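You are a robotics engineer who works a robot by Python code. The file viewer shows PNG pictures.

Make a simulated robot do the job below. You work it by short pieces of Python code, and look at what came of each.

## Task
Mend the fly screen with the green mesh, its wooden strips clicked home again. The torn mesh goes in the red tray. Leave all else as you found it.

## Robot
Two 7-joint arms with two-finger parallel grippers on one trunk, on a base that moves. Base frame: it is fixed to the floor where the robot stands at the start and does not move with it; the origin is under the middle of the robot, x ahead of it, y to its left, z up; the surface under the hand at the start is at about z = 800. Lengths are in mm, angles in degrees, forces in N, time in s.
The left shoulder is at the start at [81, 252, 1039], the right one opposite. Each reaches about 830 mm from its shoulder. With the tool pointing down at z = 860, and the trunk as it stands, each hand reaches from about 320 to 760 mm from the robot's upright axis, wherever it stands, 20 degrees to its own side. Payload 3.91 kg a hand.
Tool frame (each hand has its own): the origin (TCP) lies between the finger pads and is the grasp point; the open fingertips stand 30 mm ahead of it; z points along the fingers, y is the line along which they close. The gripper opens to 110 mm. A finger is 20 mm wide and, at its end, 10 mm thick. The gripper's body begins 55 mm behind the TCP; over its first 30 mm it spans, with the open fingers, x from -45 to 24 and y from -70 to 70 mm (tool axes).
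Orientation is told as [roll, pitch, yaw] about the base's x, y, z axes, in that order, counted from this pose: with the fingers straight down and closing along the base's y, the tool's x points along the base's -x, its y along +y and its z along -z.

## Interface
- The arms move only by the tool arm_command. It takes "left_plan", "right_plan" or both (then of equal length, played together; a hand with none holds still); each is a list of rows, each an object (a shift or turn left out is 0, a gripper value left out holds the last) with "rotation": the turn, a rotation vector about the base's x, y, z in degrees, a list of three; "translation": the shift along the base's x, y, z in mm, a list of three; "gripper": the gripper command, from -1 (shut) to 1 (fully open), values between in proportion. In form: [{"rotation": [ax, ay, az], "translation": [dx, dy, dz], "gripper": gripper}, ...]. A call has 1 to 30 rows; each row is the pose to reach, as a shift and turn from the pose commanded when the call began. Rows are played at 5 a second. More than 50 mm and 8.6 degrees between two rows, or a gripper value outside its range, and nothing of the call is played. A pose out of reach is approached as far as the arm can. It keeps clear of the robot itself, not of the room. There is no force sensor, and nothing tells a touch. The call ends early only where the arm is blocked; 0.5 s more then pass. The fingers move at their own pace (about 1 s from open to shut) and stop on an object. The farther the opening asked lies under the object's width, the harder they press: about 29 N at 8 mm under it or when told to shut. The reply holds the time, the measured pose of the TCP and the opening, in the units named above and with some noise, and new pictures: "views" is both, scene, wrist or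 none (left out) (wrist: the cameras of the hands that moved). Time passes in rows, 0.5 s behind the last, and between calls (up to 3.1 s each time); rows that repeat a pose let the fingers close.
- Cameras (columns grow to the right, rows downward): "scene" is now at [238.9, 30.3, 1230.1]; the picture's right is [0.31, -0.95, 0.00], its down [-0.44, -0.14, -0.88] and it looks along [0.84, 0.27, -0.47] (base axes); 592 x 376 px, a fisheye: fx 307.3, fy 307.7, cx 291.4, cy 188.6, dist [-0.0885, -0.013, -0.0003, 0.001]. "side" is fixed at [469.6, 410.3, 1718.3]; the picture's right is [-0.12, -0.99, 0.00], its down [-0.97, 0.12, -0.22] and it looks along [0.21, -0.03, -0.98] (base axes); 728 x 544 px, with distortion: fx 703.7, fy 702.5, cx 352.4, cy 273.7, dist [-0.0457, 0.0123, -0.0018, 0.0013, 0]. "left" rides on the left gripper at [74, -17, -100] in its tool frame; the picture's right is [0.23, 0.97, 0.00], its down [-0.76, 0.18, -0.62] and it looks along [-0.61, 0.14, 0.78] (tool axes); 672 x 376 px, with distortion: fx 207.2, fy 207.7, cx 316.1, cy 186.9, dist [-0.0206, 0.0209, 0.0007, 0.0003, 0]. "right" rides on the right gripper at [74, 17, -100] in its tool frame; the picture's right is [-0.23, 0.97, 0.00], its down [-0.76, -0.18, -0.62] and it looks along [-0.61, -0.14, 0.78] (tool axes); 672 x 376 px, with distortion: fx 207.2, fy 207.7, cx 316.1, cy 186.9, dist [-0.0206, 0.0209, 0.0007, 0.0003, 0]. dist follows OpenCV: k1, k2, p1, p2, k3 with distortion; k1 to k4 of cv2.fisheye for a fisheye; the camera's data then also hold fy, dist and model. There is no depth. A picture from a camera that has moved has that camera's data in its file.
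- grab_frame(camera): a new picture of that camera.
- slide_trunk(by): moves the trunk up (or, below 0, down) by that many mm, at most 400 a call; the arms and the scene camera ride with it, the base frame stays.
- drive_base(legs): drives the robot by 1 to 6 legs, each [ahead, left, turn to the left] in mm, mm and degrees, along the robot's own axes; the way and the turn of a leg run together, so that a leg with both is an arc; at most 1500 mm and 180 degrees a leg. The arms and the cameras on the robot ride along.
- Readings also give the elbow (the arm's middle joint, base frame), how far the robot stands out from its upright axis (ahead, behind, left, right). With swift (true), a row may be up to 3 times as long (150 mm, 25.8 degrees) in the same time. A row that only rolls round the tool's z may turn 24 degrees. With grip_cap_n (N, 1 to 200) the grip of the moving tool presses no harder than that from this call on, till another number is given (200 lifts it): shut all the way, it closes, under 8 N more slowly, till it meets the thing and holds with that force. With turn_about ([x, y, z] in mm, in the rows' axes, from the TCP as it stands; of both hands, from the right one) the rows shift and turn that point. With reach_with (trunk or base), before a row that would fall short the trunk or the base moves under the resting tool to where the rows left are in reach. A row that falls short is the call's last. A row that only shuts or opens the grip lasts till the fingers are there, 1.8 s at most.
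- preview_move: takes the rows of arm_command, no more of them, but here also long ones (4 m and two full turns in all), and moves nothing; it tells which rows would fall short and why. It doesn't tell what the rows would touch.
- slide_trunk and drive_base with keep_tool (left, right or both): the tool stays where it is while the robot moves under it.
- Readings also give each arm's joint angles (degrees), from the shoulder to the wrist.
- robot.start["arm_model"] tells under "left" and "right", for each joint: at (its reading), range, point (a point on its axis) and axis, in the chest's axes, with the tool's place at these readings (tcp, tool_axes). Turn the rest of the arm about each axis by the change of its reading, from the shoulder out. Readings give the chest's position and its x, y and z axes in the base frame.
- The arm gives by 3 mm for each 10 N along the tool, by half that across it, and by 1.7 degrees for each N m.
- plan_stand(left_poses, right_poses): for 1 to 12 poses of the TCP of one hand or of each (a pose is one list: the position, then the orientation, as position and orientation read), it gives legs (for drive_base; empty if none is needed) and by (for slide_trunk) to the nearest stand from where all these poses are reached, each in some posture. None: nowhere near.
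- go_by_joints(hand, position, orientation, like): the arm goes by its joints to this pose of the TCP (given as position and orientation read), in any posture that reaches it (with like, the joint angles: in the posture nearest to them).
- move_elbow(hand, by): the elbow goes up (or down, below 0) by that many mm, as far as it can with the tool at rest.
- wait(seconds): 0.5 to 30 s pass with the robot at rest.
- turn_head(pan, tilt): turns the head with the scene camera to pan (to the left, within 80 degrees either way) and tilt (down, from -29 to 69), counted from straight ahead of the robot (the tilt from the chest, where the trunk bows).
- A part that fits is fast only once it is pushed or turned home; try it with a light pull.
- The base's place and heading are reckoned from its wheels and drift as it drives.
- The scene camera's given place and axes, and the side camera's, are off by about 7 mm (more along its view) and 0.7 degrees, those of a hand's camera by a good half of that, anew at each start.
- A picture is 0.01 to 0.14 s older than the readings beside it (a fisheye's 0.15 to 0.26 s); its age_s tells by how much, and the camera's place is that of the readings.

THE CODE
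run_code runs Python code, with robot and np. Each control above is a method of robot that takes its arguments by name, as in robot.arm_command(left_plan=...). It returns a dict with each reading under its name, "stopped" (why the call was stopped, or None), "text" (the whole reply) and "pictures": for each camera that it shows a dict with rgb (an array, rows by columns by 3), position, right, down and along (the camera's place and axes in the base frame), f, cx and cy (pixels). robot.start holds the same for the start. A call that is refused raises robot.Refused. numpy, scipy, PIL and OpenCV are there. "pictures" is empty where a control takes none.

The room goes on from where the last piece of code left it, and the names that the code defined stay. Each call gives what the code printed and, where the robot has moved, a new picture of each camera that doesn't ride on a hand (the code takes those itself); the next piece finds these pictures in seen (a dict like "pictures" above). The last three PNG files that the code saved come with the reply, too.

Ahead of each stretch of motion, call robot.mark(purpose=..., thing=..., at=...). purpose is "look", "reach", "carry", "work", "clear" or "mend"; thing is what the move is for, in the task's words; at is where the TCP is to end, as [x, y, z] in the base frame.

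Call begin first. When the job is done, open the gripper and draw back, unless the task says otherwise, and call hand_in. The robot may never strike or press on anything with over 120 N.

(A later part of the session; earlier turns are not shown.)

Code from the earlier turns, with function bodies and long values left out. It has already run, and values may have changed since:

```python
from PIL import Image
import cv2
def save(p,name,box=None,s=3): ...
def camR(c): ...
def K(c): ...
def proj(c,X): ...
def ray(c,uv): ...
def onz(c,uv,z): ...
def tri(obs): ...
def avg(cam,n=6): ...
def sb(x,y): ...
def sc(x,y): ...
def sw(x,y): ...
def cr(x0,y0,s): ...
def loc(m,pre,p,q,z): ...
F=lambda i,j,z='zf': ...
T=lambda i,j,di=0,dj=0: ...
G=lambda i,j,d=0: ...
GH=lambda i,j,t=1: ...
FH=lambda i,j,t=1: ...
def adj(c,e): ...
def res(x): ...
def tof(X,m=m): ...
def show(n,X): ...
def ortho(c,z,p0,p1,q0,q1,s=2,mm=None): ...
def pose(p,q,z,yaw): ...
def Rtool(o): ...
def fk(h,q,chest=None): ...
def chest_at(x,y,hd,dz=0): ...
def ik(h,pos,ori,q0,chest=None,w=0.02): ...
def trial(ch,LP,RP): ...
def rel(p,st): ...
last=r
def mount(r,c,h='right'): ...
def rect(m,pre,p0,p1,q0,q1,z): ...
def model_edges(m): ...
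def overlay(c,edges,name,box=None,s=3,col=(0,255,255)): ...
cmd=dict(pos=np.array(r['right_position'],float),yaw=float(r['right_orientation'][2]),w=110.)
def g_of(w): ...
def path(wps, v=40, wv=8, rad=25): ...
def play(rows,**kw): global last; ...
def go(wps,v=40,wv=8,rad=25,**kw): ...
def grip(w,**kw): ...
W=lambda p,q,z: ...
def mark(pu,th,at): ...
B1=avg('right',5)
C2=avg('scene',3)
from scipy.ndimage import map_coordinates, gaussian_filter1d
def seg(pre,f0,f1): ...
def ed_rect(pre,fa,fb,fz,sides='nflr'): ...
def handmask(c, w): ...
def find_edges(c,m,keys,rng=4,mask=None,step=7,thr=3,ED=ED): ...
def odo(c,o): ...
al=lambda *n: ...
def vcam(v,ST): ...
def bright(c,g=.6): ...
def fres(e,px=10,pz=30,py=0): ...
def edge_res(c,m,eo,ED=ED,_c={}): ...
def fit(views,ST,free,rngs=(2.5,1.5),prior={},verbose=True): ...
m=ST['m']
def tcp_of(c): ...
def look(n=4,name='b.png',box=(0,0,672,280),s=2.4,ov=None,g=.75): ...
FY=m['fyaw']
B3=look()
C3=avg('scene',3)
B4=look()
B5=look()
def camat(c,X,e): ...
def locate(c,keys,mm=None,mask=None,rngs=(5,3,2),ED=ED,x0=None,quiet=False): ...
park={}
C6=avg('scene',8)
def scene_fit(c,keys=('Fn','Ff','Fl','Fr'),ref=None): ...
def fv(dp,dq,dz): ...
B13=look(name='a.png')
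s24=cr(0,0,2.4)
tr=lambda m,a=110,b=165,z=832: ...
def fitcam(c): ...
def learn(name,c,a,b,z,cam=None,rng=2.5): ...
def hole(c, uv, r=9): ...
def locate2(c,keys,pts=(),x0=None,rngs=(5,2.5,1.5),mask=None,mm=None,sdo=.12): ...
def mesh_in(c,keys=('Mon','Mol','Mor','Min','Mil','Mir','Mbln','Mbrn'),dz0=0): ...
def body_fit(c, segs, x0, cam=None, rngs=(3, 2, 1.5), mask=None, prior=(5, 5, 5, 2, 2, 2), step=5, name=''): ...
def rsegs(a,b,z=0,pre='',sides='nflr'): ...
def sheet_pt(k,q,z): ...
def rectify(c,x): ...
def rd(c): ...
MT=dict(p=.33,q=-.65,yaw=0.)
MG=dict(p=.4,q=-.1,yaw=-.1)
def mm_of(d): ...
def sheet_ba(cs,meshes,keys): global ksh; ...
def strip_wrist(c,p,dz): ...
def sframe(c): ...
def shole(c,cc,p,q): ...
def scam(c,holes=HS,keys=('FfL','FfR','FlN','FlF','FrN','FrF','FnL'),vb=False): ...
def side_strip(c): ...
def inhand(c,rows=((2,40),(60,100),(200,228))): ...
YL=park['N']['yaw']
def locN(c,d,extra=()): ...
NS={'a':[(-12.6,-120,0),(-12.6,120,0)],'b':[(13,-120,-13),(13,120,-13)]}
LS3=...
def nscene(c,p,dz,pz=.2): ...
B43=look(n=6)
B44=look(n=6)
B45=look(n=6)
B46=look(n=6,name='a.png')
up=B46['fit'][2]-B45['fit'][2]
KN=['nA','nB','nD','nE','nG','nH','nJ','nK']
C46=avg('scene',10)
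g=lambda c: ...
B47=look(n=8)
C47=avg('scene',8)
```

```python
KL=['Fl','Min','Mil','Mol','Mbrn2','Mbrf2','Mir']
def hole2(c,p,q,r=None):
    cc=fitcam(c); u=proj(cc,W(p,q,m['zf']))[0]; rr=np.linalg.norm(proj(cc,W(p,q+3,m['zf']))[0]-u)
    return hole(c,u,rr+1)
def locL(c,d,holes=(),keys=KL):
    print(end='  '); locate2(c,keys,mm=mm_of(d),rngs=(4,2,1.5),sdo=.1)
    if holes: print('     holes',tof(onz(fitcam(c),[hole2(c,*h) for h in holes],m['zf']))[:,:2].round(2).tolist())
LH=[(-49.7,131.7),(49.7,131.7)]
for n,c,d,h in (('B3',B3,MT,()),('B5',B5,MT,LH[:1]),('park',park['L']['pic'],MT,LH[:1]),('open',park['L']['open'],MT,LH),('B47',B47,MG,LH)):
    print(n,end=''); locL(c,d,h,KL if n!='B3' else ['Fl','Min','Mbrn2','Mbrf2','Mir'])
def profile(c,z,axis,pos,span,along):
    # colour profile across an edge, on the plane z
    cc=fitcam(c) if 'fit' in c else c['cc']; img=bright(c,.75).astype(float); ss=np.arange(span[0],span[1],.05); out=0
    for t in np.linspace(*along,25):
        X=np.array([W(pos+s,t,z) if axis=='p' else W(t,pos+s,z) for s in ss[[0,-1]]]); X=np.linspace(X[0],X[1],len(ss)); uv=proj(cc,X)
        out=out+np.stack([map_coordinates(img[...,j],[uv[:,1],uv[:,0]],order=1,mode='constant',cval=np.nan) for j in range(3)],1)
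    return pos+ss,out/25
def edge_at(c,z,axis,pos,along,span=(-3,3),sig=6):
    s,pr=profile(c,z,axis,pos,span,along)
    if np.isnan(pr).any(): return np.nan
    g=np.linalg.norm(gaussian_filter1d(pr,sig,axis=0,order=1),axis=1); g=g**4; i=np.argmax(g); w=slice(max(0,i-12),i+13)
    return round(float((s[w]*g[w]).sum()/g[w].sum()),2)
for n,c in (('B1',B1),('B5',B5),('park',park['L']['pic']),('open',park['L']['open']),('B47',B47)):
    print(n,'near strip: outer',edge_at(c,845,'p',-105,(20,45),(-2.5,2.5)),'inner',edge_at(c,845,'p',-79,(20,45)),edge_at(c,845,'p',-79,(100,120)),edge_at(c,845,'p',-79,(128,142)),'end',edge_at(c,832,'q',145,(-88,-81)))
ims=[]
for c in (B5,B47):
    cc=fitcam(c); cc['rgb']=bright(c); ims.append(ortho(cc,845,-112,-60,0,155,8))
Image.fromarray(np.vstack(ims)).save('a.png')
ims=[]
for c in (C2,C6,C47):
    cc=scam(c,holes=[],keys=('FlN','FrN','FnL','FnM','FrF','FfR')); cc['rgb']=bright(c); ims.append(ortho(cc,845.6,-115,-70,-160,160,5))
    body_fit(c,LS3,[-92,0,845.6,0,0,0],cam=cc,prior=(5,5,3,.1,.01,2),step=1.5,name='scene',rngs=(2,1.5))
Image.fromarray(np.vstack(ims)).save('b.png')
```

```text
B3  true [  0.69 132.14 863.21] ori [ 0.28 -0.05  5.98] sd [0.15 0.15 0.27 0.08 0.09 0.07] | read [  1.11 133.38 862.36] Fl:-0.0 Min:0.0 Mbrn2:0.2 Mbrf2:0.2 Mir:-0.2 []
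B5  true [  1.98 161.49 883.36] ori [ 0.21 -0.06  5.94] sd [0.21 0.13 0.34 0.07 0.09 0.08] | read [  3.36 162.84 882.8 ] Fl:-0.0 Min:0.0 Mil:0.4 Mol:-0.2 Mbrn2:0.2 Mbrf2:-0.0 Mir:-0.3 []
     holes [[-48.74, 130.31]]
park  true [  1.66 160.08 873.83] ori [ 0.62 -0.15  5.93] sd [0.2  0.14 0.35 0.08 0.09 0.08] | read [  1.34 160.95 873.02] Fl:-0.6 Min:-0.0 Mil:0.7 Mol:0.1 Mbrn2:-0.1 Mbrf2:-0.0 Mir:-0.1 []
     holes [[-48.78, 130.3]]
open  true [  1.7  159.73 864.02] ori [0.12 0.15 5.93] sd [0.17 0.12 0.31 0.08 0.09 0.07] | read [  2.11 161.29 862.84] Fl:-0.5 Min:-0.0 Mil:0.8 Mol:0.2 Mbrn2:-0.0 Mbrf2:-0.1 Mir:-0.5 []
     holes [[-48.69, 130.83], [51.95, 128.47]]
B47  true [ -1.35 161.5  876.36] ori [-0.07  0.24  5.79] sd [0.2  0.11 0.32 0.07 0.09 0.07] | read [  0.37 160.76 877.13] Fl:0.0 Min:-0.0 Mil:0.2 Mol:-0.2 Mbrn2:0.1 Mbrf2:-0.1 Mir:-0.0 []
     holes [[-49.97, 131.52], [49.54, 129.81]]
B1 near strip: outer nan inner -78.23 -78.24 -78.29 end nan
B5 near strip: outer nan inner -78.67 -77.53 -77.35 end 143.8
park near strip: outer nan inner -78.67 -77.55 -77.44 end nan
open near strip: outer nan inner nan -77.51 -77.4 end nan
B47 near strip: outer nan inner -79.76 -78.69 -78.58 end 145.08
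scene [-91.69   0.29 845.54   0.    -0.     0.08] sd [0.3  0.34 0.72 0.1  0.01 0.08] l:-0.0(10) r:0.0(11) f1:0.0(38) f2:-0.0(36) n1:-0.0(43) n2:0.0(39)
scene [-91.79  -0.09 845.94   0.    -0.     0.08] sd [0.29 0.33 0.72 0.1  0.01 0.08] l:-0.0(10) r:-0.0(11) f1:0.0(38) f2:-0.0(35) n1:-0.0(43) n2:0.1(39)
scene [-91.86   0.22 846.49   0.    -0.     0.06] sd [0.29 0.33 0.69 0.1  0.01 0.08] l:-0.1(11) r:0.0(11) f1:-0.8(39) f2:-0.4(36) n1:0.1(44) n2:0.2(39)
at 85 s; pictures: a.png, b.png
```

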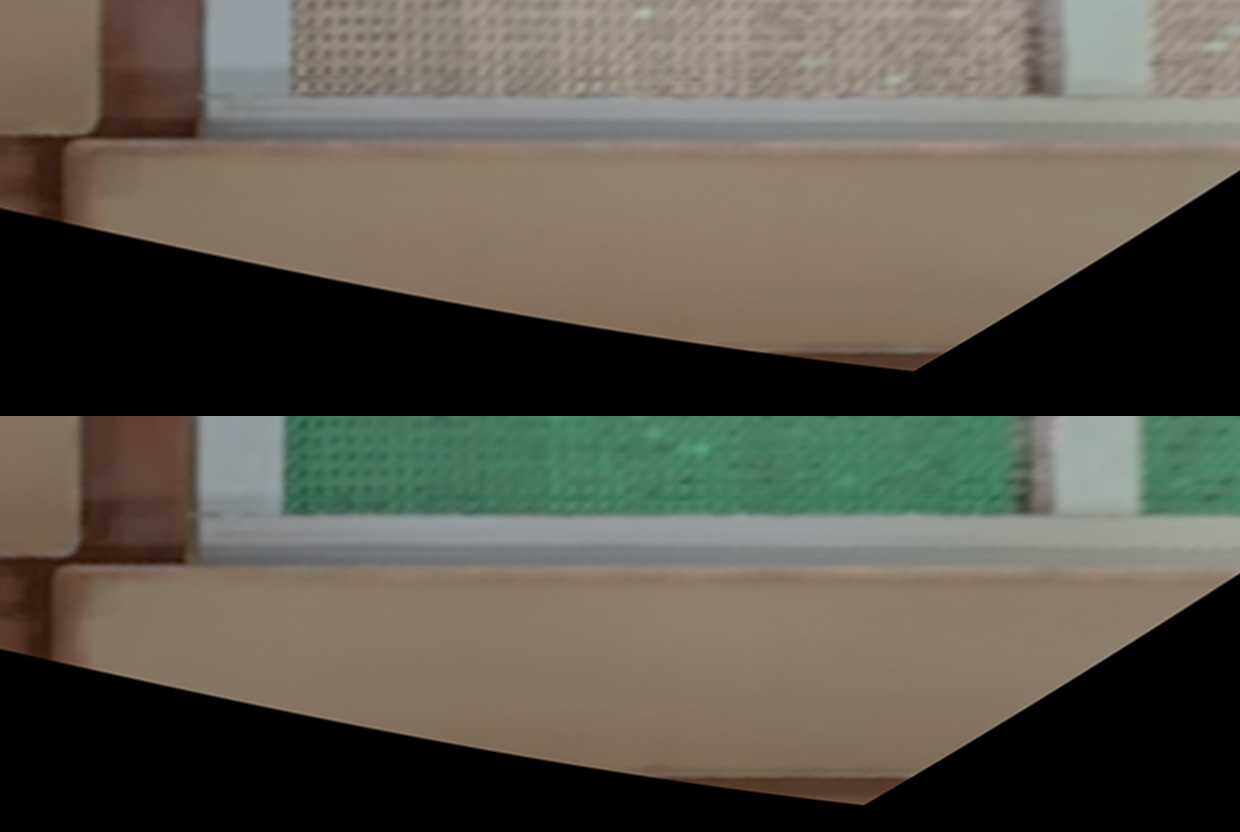

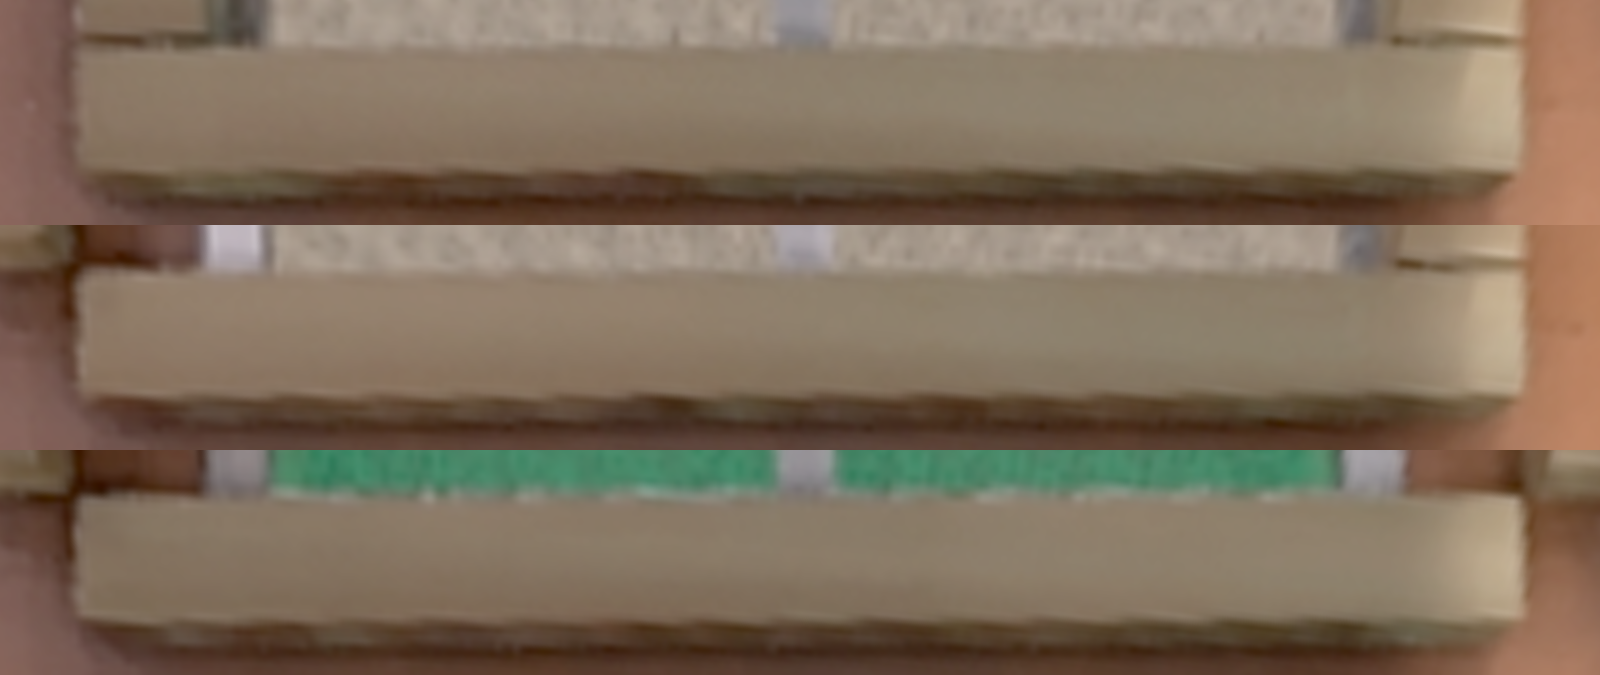

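```python
x=cmd['pos']+fv(1.3,-.2,1)
play([np.r_[x,FY,38],np.r_[x,FY,10],np.r_[x,FY,10]])
B48=look(n=6,name='a.png'); locL(B48,MG,LH[:1])
assert 22<last['right_width']<27
# reference edges from the first grip (B3), on things that are the same now
locL(B5,MT,LH[:1])
learn('lA',B5,s24(20,210),s24(520,88),845)     # near strip, inner edge
learn('lB',B5,s24(742,15),s24(797,320),m['zf'])  # frame, left edge
learn('lC',B5,s24(580,8),s24(592,52),832)      # near strip, end
learn('lD',B5,s24(170,634),s24(225,624),845)
learn('lE',B5,s24(10,485),s24(165,628),845)
learn('lF',B5,s24(1045,10),s24(990,480),800)   # table, left edge
SS={'a':[(-70,-12.6,0),(70,-12.6,0)],'b':[(-70,13,-13),(70,13,-13)],'e':[(-78.3,-9,0),(-78.3,9,0)]}
def strip_in_hand(c,dz):
    # strip pose in the tool: x along (to the robot), y across
    cc=camat(c,W(0,0,863+dz),[0,0,FY])
    return body_fit(c,SS,[0,0,845.6,0,0,0],cam=cc,mask=handmask(c,25),prior=(5,5,3,.01,.3,2),step=2.5,name='in hand')[0]
for c,dz in ((B3,0),(B4,0),(B5,0),(park['L']['pic'],0),(B48,3.5)): strip_in_hand(c,dz)
```

```text
t 85.6 cmd [ -0.7 159.3 878. ] meas-cmd [ 0.3  1.6 -1.8] ori [0.1, 0.1, 5.6] yaw 5.83 w 25.1 stopped None
cam tcp [  0.95 160.95 875.76] -cmd [ 1.47  1.81 -2.24] ori [-0.09  0.13  5.71]
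  true [  0.08 161.26 876.99] ori [-0.09  0.16  5.71] sd [0.2  0.12 0.32 0.07 0.09 0.07] | read [  0.95 160.95 875.76] Fl:0.0 Min:-0.0 Mil:0.1 Mol:-0.2 Mbrn2:0.2 Mbrf2:-0.2 Mir:-0.1 []
     holes [[-49.78, 131.22]]
  true [  1.98 161.49 883.36] ori [ 0.21 -0.06  5.94] sd [0.21 0.13 0.34 0.07 0.09 0.08] | read [  3.36 162.84 882.8 ] Fl:-0.0 Min:0.0 Mil:0.4 Mol:-0.2 Mbrn2:0.2 Mbrf2:-0.0 Mir:-0.3 []
     holes [[-48.74, 130.31]]
lA 63 [[-78.8, 0.6, 845.0], [-77.2, 128.4, 845.0]] rms 0.19
lB 39 [[-78.7, 178.1, 831.4], [-4.4, 177.9, 831.4]] rms 0.02
lC 6 [[-87.9, 143.4, 832.0], [-80.3, 143.4, 832.0]] rms 0.01
lD 8 [[77.6, -142.7, 845.0], [80.4, -113.1, 845.0]] rms 0.45
lE 9 [[-10.8, -100.0, 845.0], [73.7, -139.8, 845.0]] rms 0.29
lF 57 [[-62.2, 258.7, 800.0], [111.8, 253.5, 800.0]] rms 0.05
in hand [  0.14  -0.12 846.1    0.    -0.    -0.06] sd [0.09 0.2  0.65 0.01 0.29 0.19] a:-0.0(38) b:0.0(33) e:0.0(16)
in hand [  0.02  -0.03 847.28   0.     0.01  -0.08] sd [0.09 0.22 0.65 0.01 0.3  0.23] a:0.0(37) b:0.0(33) e:-0.0(16)
in hand [  0.44  -0.19 847.05   0.    -0.02  -0.28] sd [0.09 0.2  0.62 0.01 0.29 0.19] a:-0.0(37) b:0.1(33) e:0.0(16)
in hand [  0.45  -0.11 847.42   0.    -0.01  -0.17] sd [0.09 0.2  0.62 0.01 0.29 0.19] a:-0.0(37) b:0.0(33) e:0.0(16)
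in hand [  0.38  -0.2  847.25   0.    -0.01  -0.14] sd [0.12 0.2  0.65 0.01 0.3  0.18] a:-0.0(39) b:0.1(33) e:-0.0(12)
at 86 s; pictures: scene, side, a.png
```

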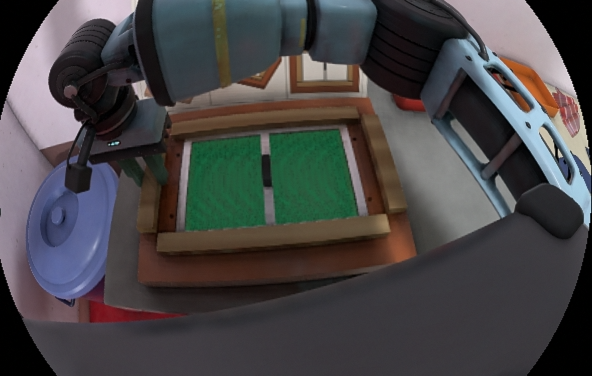

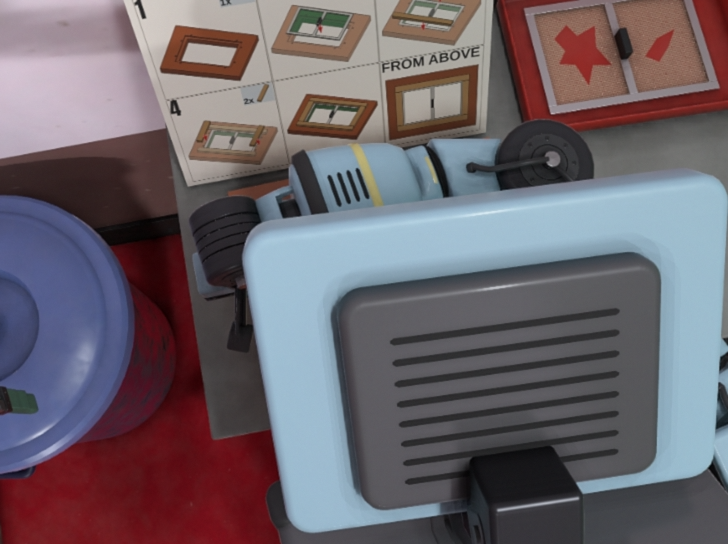

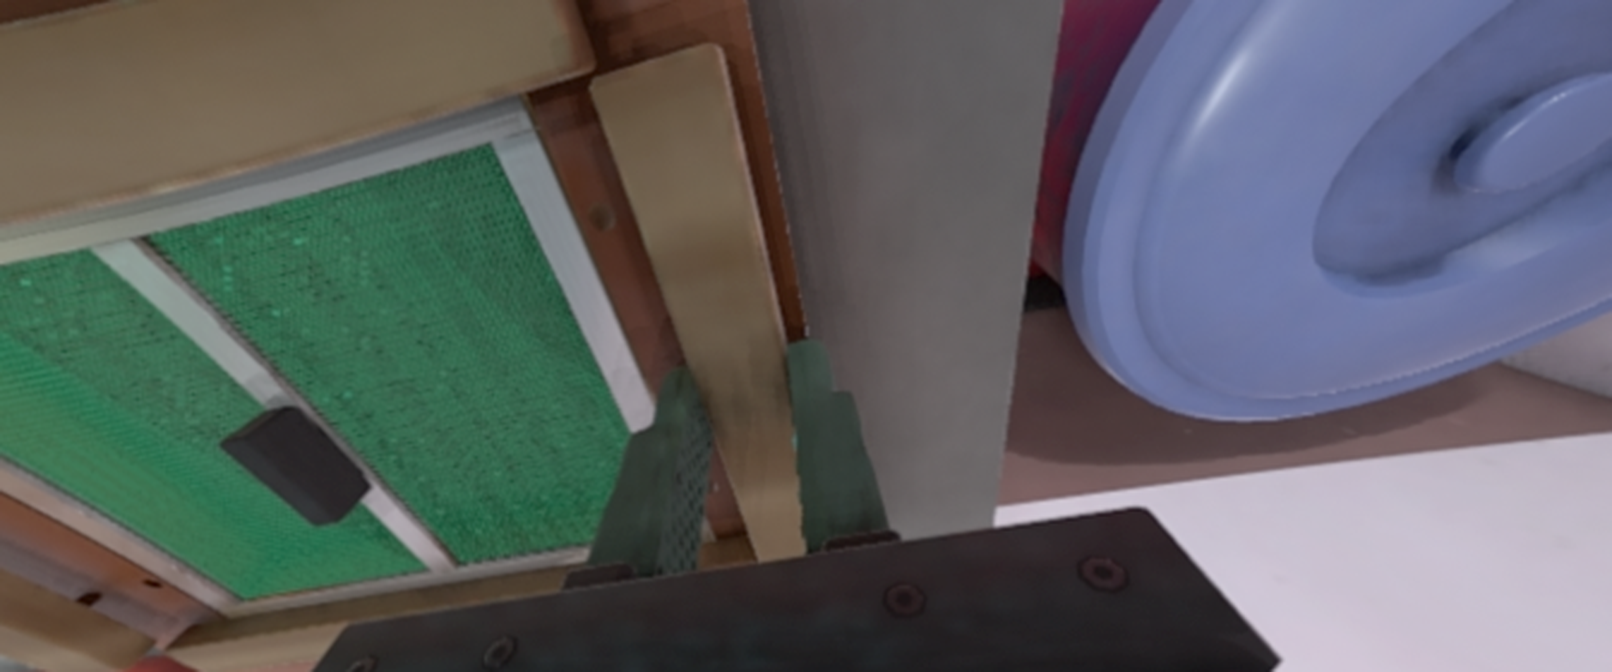

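```python
ims=[]
for c,dz in ((B3,0),(B5,0),(B48,3.5)):
    cc=camat(c,W(0,0,863+dz),[0,0,FY]); cc['rgb']=bright(c); im=ortho(cc,845.6,-90,-55,-20,20,12).copy(); im[int((78.3-55)*12),::6]=(0,255,255); im[::6,int((20+12.6)*12)]=(0,255,255); im[::6,int((20-12.6)*12)]=(0,255,255); ims.append(im)
    d=dict(c); d.pop('fit',None); d['cc']=cc; print(edge_at(d,845.6,'p',-78,(-8,8)),edge_at(d,845.6,'q',-12.6,(-70,-40)),edge_at(d,845.6,'q',12.6,(-70,-40)))
Image.fromarray(np.hstack(ims)).save('a.png')
```

```text
-78.16 -14.31 13.65
-77.93 -12.91 13.73
-77.09 -13.12 13.55
at 86 s; pictures: a.png
```

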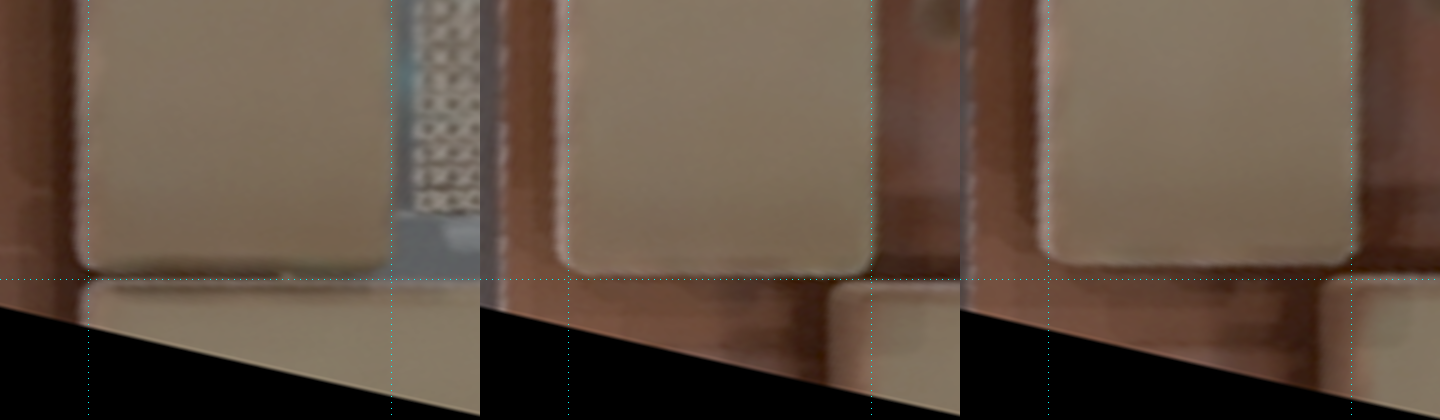

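```python
mark('carry','left short wooden strip',W(-1,132,883))
c0=tof(cmd['pos'])[0]; t0=tof(B48['fit'][:3])[0]; d=np.array([-1.0,132.1])-t0[:2]; yS=FY+.1
go([(W(c0[0],c0[1],c0[2]+11),FY,10),(W(c0[0]+d[0],c0[1]+d[1],c0[2]+11),yS,10),(W(c0[0]+d[0],c0[1]+d[1],c0[2]+6.3),yS,10)],v=12,rad=5)
B49=look(n=8); locL(B49,MG,(),['Fl','Min','Mbrn2','Mbrf2','Mir','Mif'])
def report(c,zs,ends=True):
    print('long inner',edge_at(c,845,'p',-78.6,(95,115),(-2,2)),'| held end',edge_at(c,zs,'p',-78,(124,140),(-2.5,2.5)),'sides',edge_at(c,zs,'q',119.3,(-70,-40),(-2,2)),edge_at(c,zs,'q',145.6,(-70,-40),(-2,2)),edge_at(c,zs,'q',145.6,(-35,-15),(-2,2)),'frame edge',edge_at(c,m['zf'],'q',179.7,(-70,-10)))
report(B49,845.6+10+B49['fit'][2]-B48['fit'][2])
locL(B3,MT,(),['Fl','Min','Mbrn2','Mbrf2','Mir','Mif']); report(B3,845.6)
```

```text
t 87.1 cmd [ -1.8 130.1 884.3] meas-cmd [ 2.3  1.1 -1.9] ori [0.1, 0.1, 5.6] yaw 5.93 w 25.1 stopped None
cam tcp [  1.08 131.9  883.42] -cmd [ 2.66  2.04 -0.88] ori [-0.07  0.08  5.69]
  true [ -0.24 131.39 883.15] ori [-0.1   0.05  5.73] sd [0.17 0.17 0.3  0.08 0.09 0.06] | read [  1.08 131.9  883.42] Fl:0.1 Min:-0.1 Mbrn2:-0.1 Mbrf2:-0.6 Mir:-0.0 Mif:0.8 []
long inner -78.54 | held end -78.67 sides 118.22 144.94 144.93 frame edge 179.7
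  true [  0.67 132.15 863.21] ori [ 0.28 -0.06  5.98] sd [0.15 0.14 0.27 0.08 0.09 0.07] | read [  1.11 133.38 862.36] Fl:-0.0 Min:0.0 Mbrn2:0.2 Mbrf2:0.2 Mir:-0.2 Mif:0.2 []
long inner -77.58 | held end -77.48 sides 117.81 145.73 145.75 frame edge 179.68
at 87 s; pictures: scene, side, b.png
```

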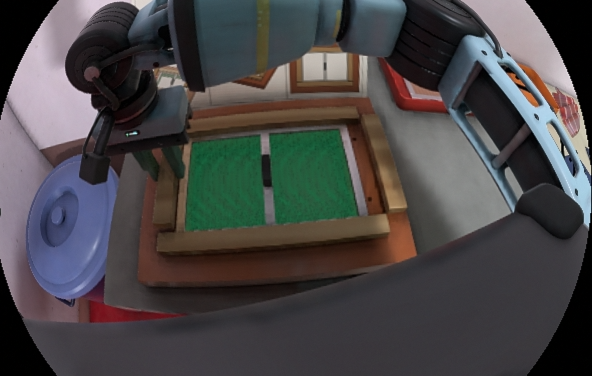

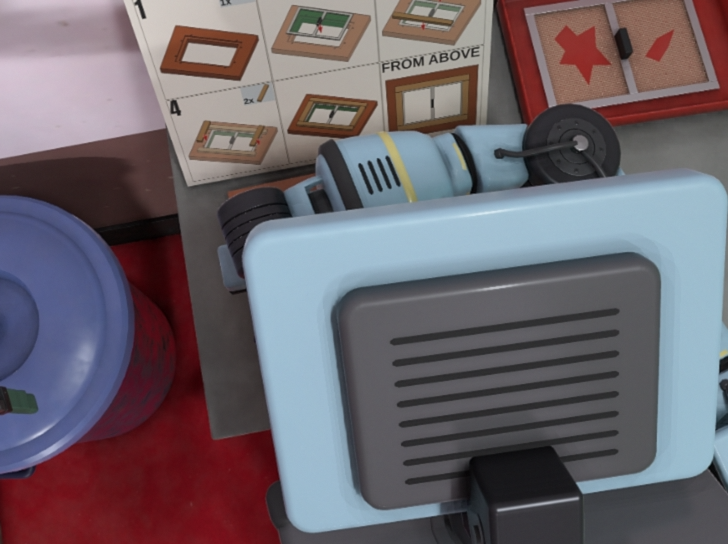

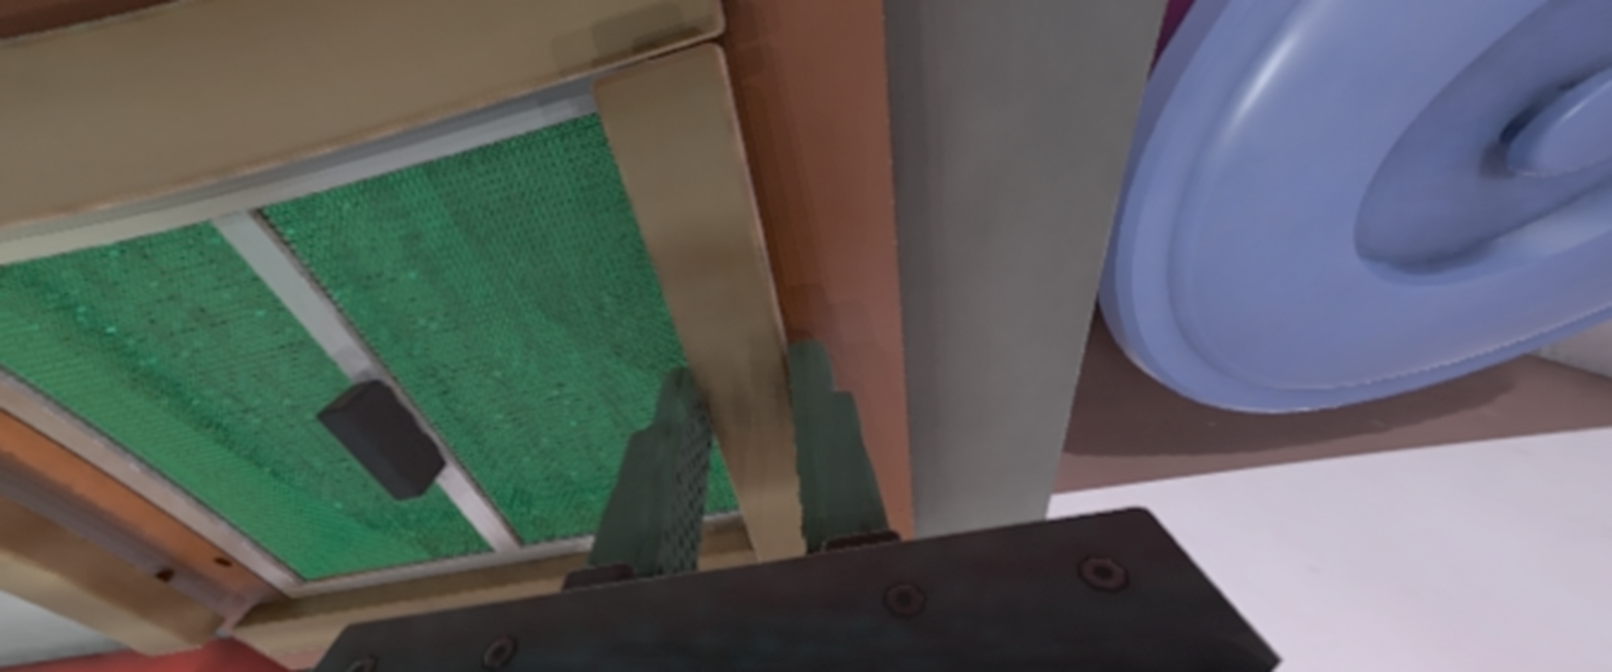

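```python
mark('work','left short wooden strip',W(-1,132,867))
p0=cmd['pos'].copy(); yS=cmd['yaw']+.3
play([np.r_[p0+fv(-.9,.8,-.8),yS,10]])
B50=look(n=8); locL(B50,MG,(),['Fl','Min','Mbrn2','Mbrf2','Mir','Mif']); report(B50,845.6+10+B50['fit'][2]-B48['fit'][2])
```

```text
t 87.6 cmd [ -2.7 130.9 883.5] meas-cmd [ 1.7  1.2 -2.3] ori [0.0, 0.0, 6.3] yaw 6.23 w 25.1 stopped None
cam tcp [  1.31 133.81 881.11] -cmd [ 3.68  3.25 -2.39] ori [-0.11  0.17  6.23]
  true [  1.22 132.67 881.6 ] ori [-0.13  0.19  6.22] sd [0.18 0.17 0.28 0.08 0.09 0.08] | read [  1.31 133.81 881.11] Fl:0.0 Min:0.1 Mbrn2:0.0 Mbrf2:-0.3 Mir:0.1 Mif:-0.2 []
long inner -77.16 | held end -76.89 sides 118.77 145.72 145.99 frame edge 179.69
at 88 s; pictures: scene, side, b.png
```

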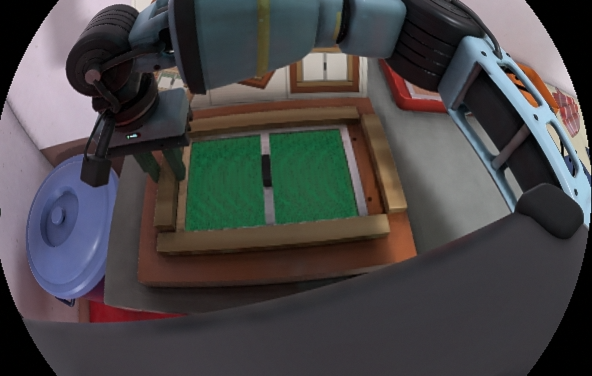

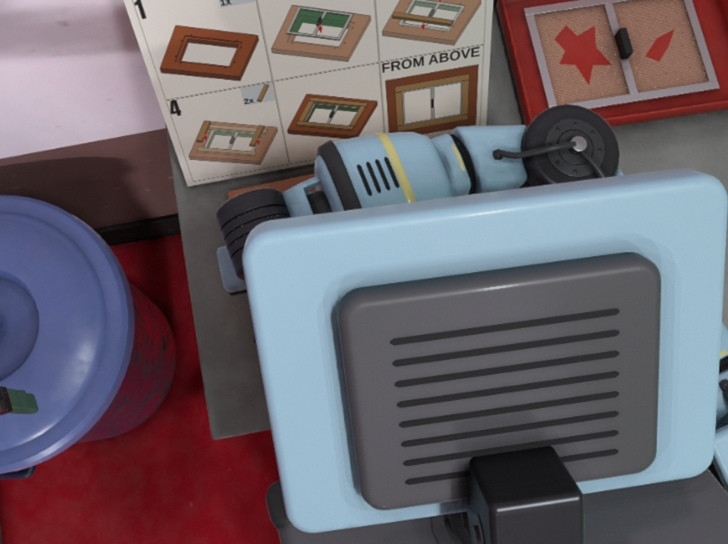

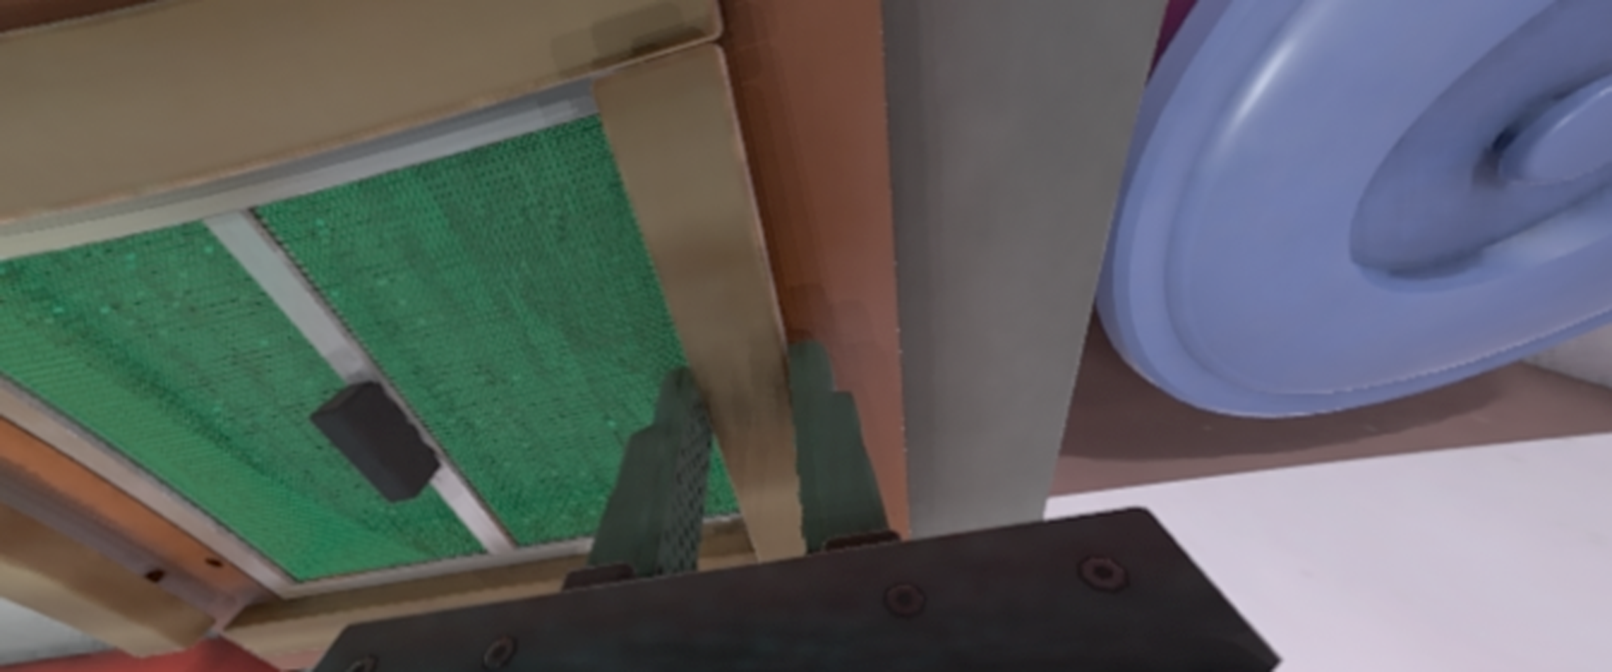

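```python
save(np.hstack([bright(c)[0:50,235:310] for c in (B3,B49,B50)]),'a.png',None,7)
import matplotlib; matplotlib.use('Agg'); import matplotlib.pyplot as plt
def gap_plot(items,q0=(122,142)):
    plt.figure(figsize=(12,5))
    for n,c,zs in items:
        cc=camat(c,W(0,0,863),[c['ori'][0],c['ori'][1],FY]); d={'rgb':c['rgb'],'cc':cc}
        s,pr=profile(d,zs,'p',-78,(-4,4),(4,11)); plt.plot(s,pr[:,1],label=n)
    plt.legend(); plt.grid(); plt.savefig('b.png'); plt.close()
gap_plot([('B3',B3,845.6),('B4',B4,845.6),('B5',B5,845.6),('B48',B48,842.1),('B49',B49,842.1),('B50',B50,842.1)])
```

```text
Traceback (most recent call last):
  File "code76", line 3, in <module>
    import matplotlib; matplotlib.use('Agg'); import matplotlib.pyplot as plt
    ^^^^^^^^^^^^^^^^^
ModuleNotFoundError: No module named 'matplotlib'
at 88 s; pictures: a.png
```

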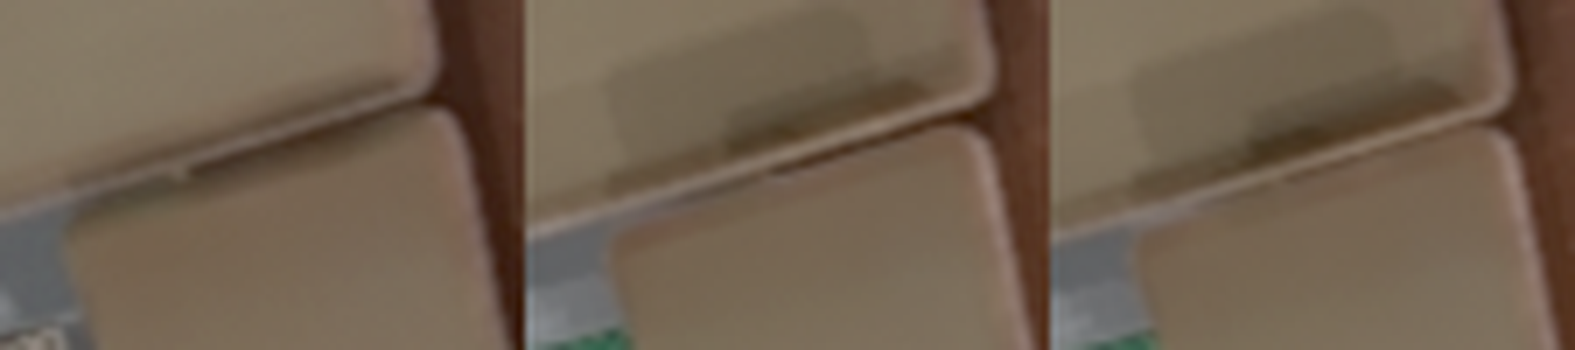

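```python
p0=cmd['pos'].copy(); yS=cmd['yaw']-.1
play([np.r_[p0+fv(*d),yS,10] for d in ((-.8,-.3,0),(-.8,-.3,-1.5),(-.8,-.3,-3.5),(-.8,-.3,-6),(-.8,-.3,-8.5))])
B51=look(n=8); locL(B51,MG,(),['Fl','Min','Mbrn2','Mbrf2','Mir','Mif']); report(B51,845.6+10+B51['fit'][2]-B48['fit'][2])
save(np.hstack([bright(c)[0:50,235:310] for c in (B3,B50,B51)]),'a.png',None,7)
```

```text
t 88.8 cmd [ -3.5 130.6 875. ] meas-cmd [1.4 0.3 2.6] ori [0.2, 0.4, 6.1] yaw 6.13 w 25.1 stopped None
cam tcp [ -0.7  131.82 877.52] -cmd [2.65 1.45 2.52] ori [0.16 0.42 6.15]
  true [ -2.19 131.88 878.1 ] ori [0.11 0.38 6.17] sd [0.16 0.17 0.29 0.08 0.09 0.06] | read [ -0.7  131.82 877.52] Fl:0.0 Min:-0.0 Mbrn2:-0.1 Mbrf2:-0.7 Mir:0.0 Mif:0.8 []
long inner -78.69 | held end -79.35 sides 117.87 144.96 145.25 frame edge 179.69
at 89 s; pictures: scene, side, b.png, a.png
```

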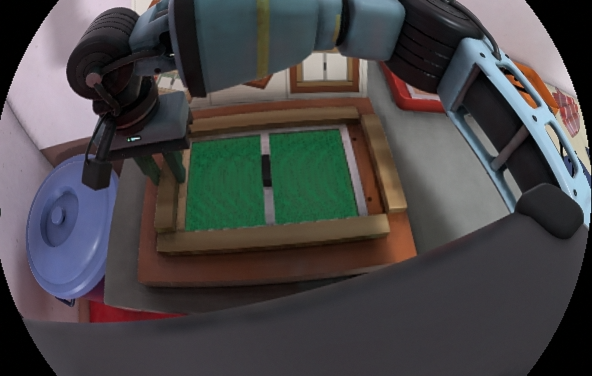

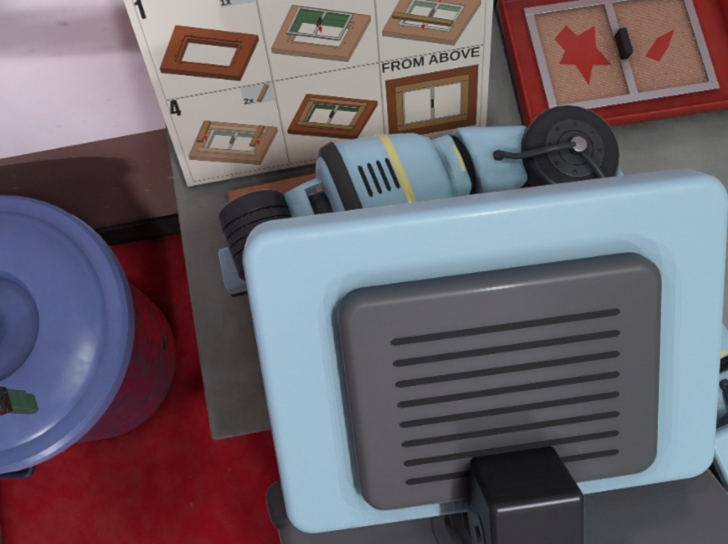

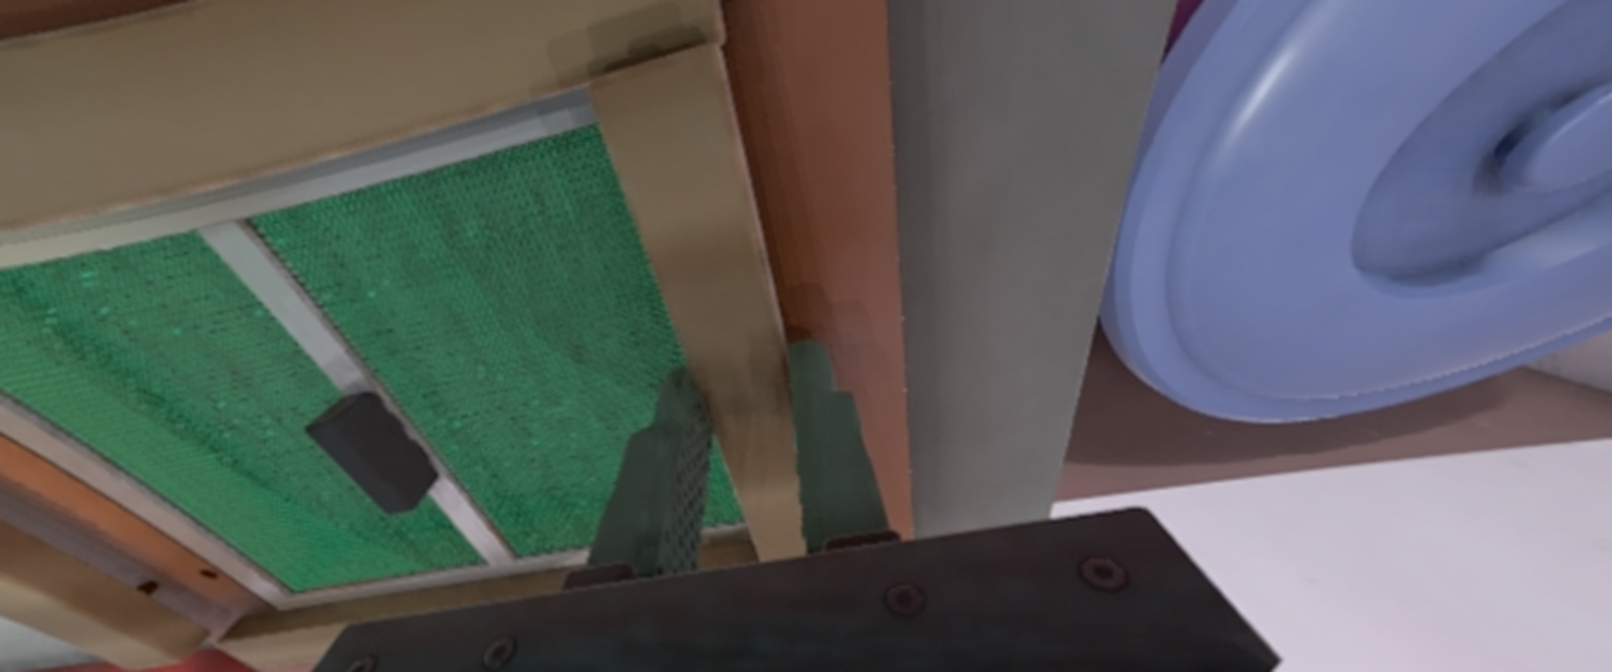

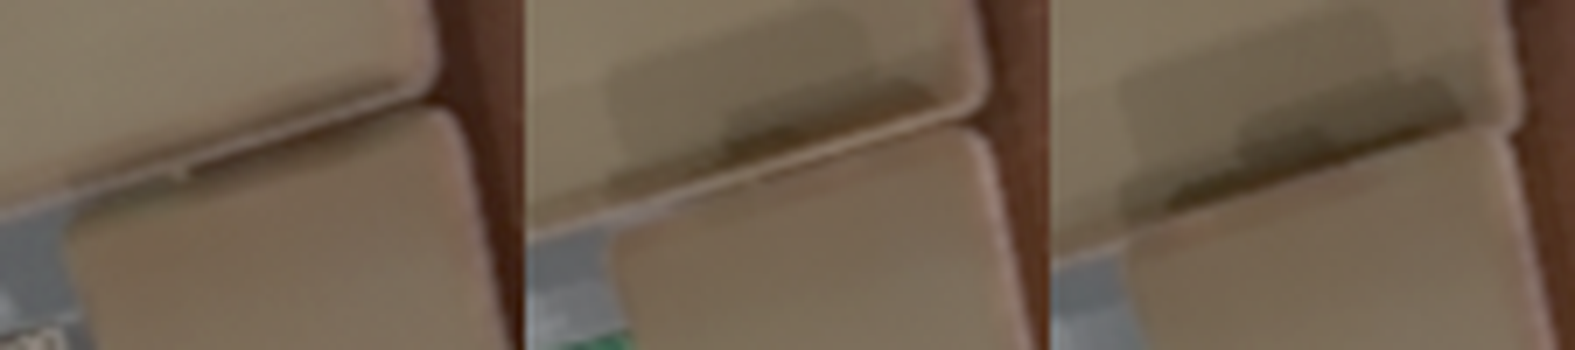

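```python
for n,c in dict(B48=B48,B49=B49,B50=B50,B51=B51).items(): print(n,inhand(c,((48,70),(90,125),(205,228))))
def sih(c,dz):
    cc=camat(c,W(0,0,863+dz),[0,0,FY]); d={'rgb':c['rgb'],'cc':cc}
    o=[]
    for sp in((-72,-55),(-50,-25),(60,100)):
        a,b=edge_at(d,845.6,'q',-12.8,sp,(-2,2),4),edge_at(d,845.6,'q',13.6,sp if sp[0]<0 else (-72,-55),(-1.5,1.5),4); o.append((a,b))
    return o
for n,c in dict(B48=B48,B49=B49,B50=B50,B51=B51).items(): print(n,sih(c,3.5))
C51=avg('scene',8); C49=None
save(np.hstack([bright(c)[125:260,135:215] for c in (C3,C51)]),'a.png',None,9)
g=lambda c:cv2.cvtColor(bright(c),cv2.COLOR_RGB2GRAY)[:245,230:360]
save(np.dstack([g(B50),g(B51),g(B51)]),'b.png',None,5)
```

```text
B48 [[1.3, 2.5], [0.95, 2.3], [0.5, 2.65]]
B49 [[1.4, 2.4], [1.05, 2.2], [0.5, -0.3]]
B50 [[0.7, 2.4], [0.7, 2.2], [0.45, 0.8]]
B51 [[-0.1, 2.1], [0.15, 2.1], [0.9, 0.6]]
B48 [(-13.09, 13.51), (-13.19, 13.6), (-13.49, 13.51)]
B49 [(-13.06, 13.47), (-13.17, 13.55), (-13.49, 13.47)]
B50 [(-13.2, 13.47), (-13.36, 13.55), (-13.44, 13.47)]
B51 [(-13.94, 13.31), (-13.83, 13.46), (-12.83, 13.31)]
at 89 s; pictures: a.png, b.png
```

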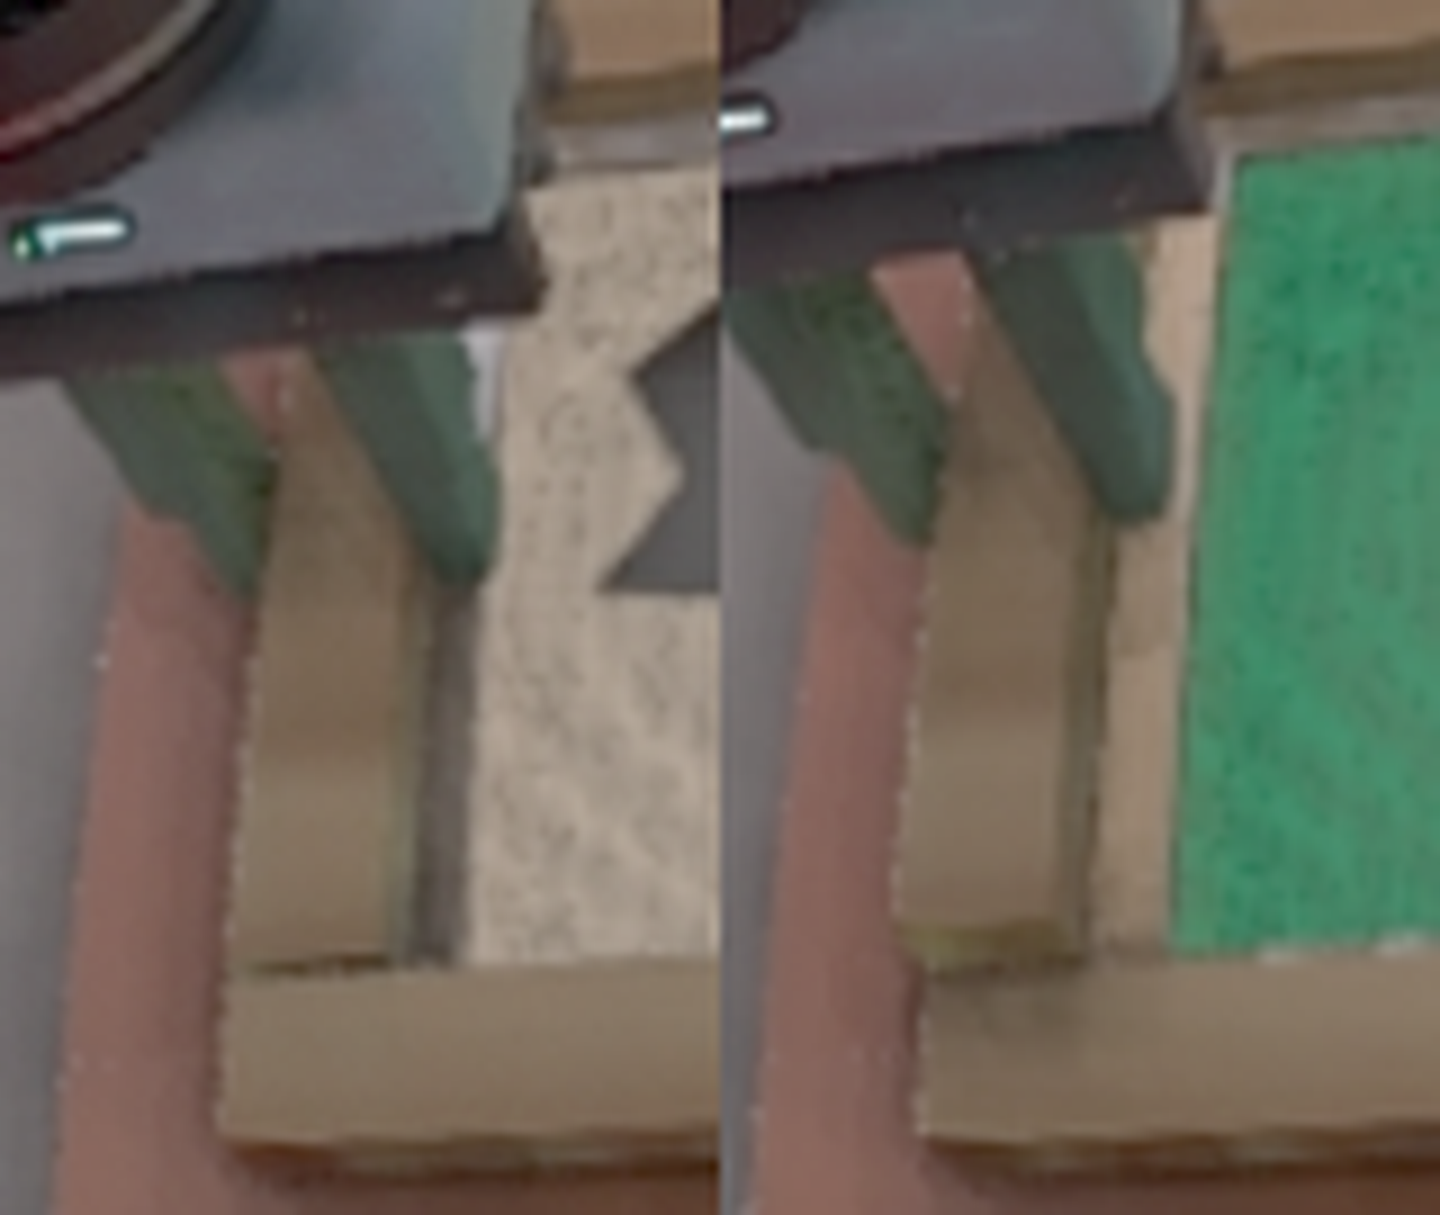

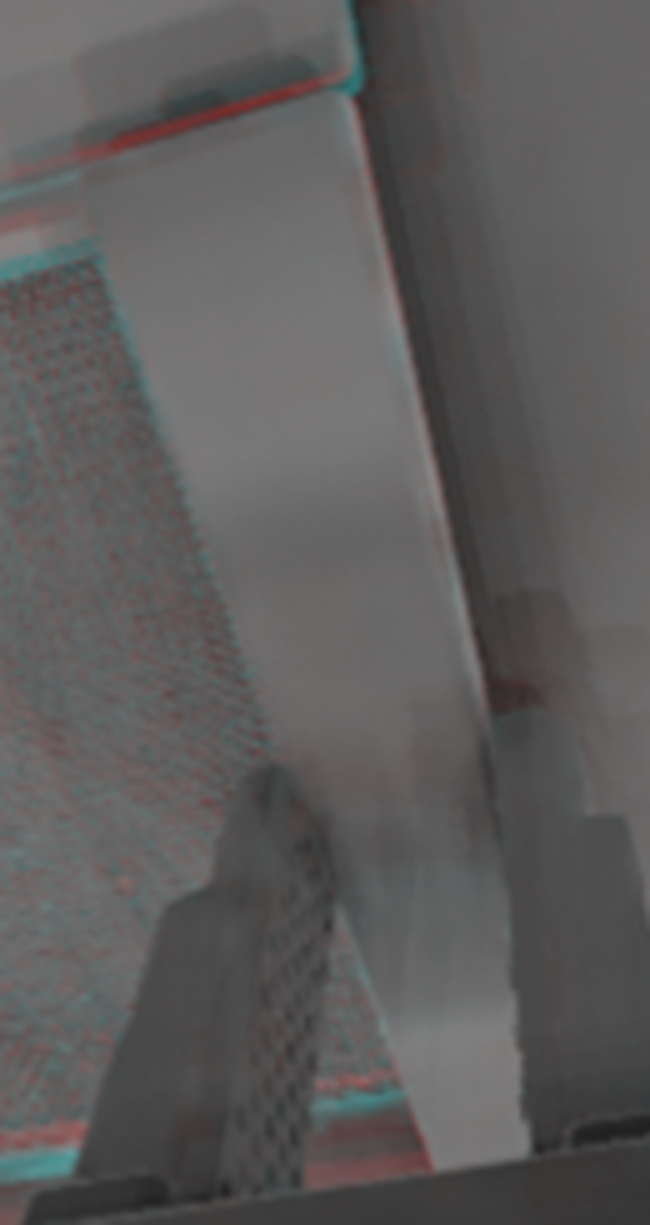

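```python
mark('mend','left short wooden strip',W(-1,132,877))
p0=cmd['pos'].copy()
play([np.r_[p0+fv(*d),yS,10] for d in ((.1,0,2.5),(.6,.2,3.8),(1.1,.3,3.8))])
B52=look(n=8); locL(B52,MG,(),['Fl','Min','Mbrn2','Mbrf2','Mir','Mif']); report(B52,845.6+10+B52['fit'][2]-B48['fit'][2]); print(sih(B52,3.5))
save(np.hstack([bright(c)[0:50,235:310] for c in (B3,B51,B52)]),'a.png',None,7)
```

```text
t 89.5 cmd [ -2.4 130.9 878.8] meas-cmd [ 0.9  0.5 -1.4] ori [0.1, 0.4, 6.2] yaw 6.13 w 25.1 stopped None
cam tcp [ -0.86 132.08 877.47] -cmd [ 1.39  1.29 -1.33] ori [0.13 0.54 6.25]
  true [ -2.35 131.42 878.05] ori [0.06 0.49 6.18] sd [0.16 0.17 0.29 0.08 0.09 0.07] | read [ -0.86 132.08 877.47] Fl:0.1 Min:-0.0 Mbrn2:-0.2 Mbrf2:-0.4 Mir:0.1 Mif:1.0 []
long inner -78.7 | held end -79.54 sides 117.8 144.46 144.77 frame edge 179.72
[(-13.81, 13.32), (-13.76, 13.46), (-12.81, 13.32)]
at 90 s; pictures: scene, side, b.png, a.png
```

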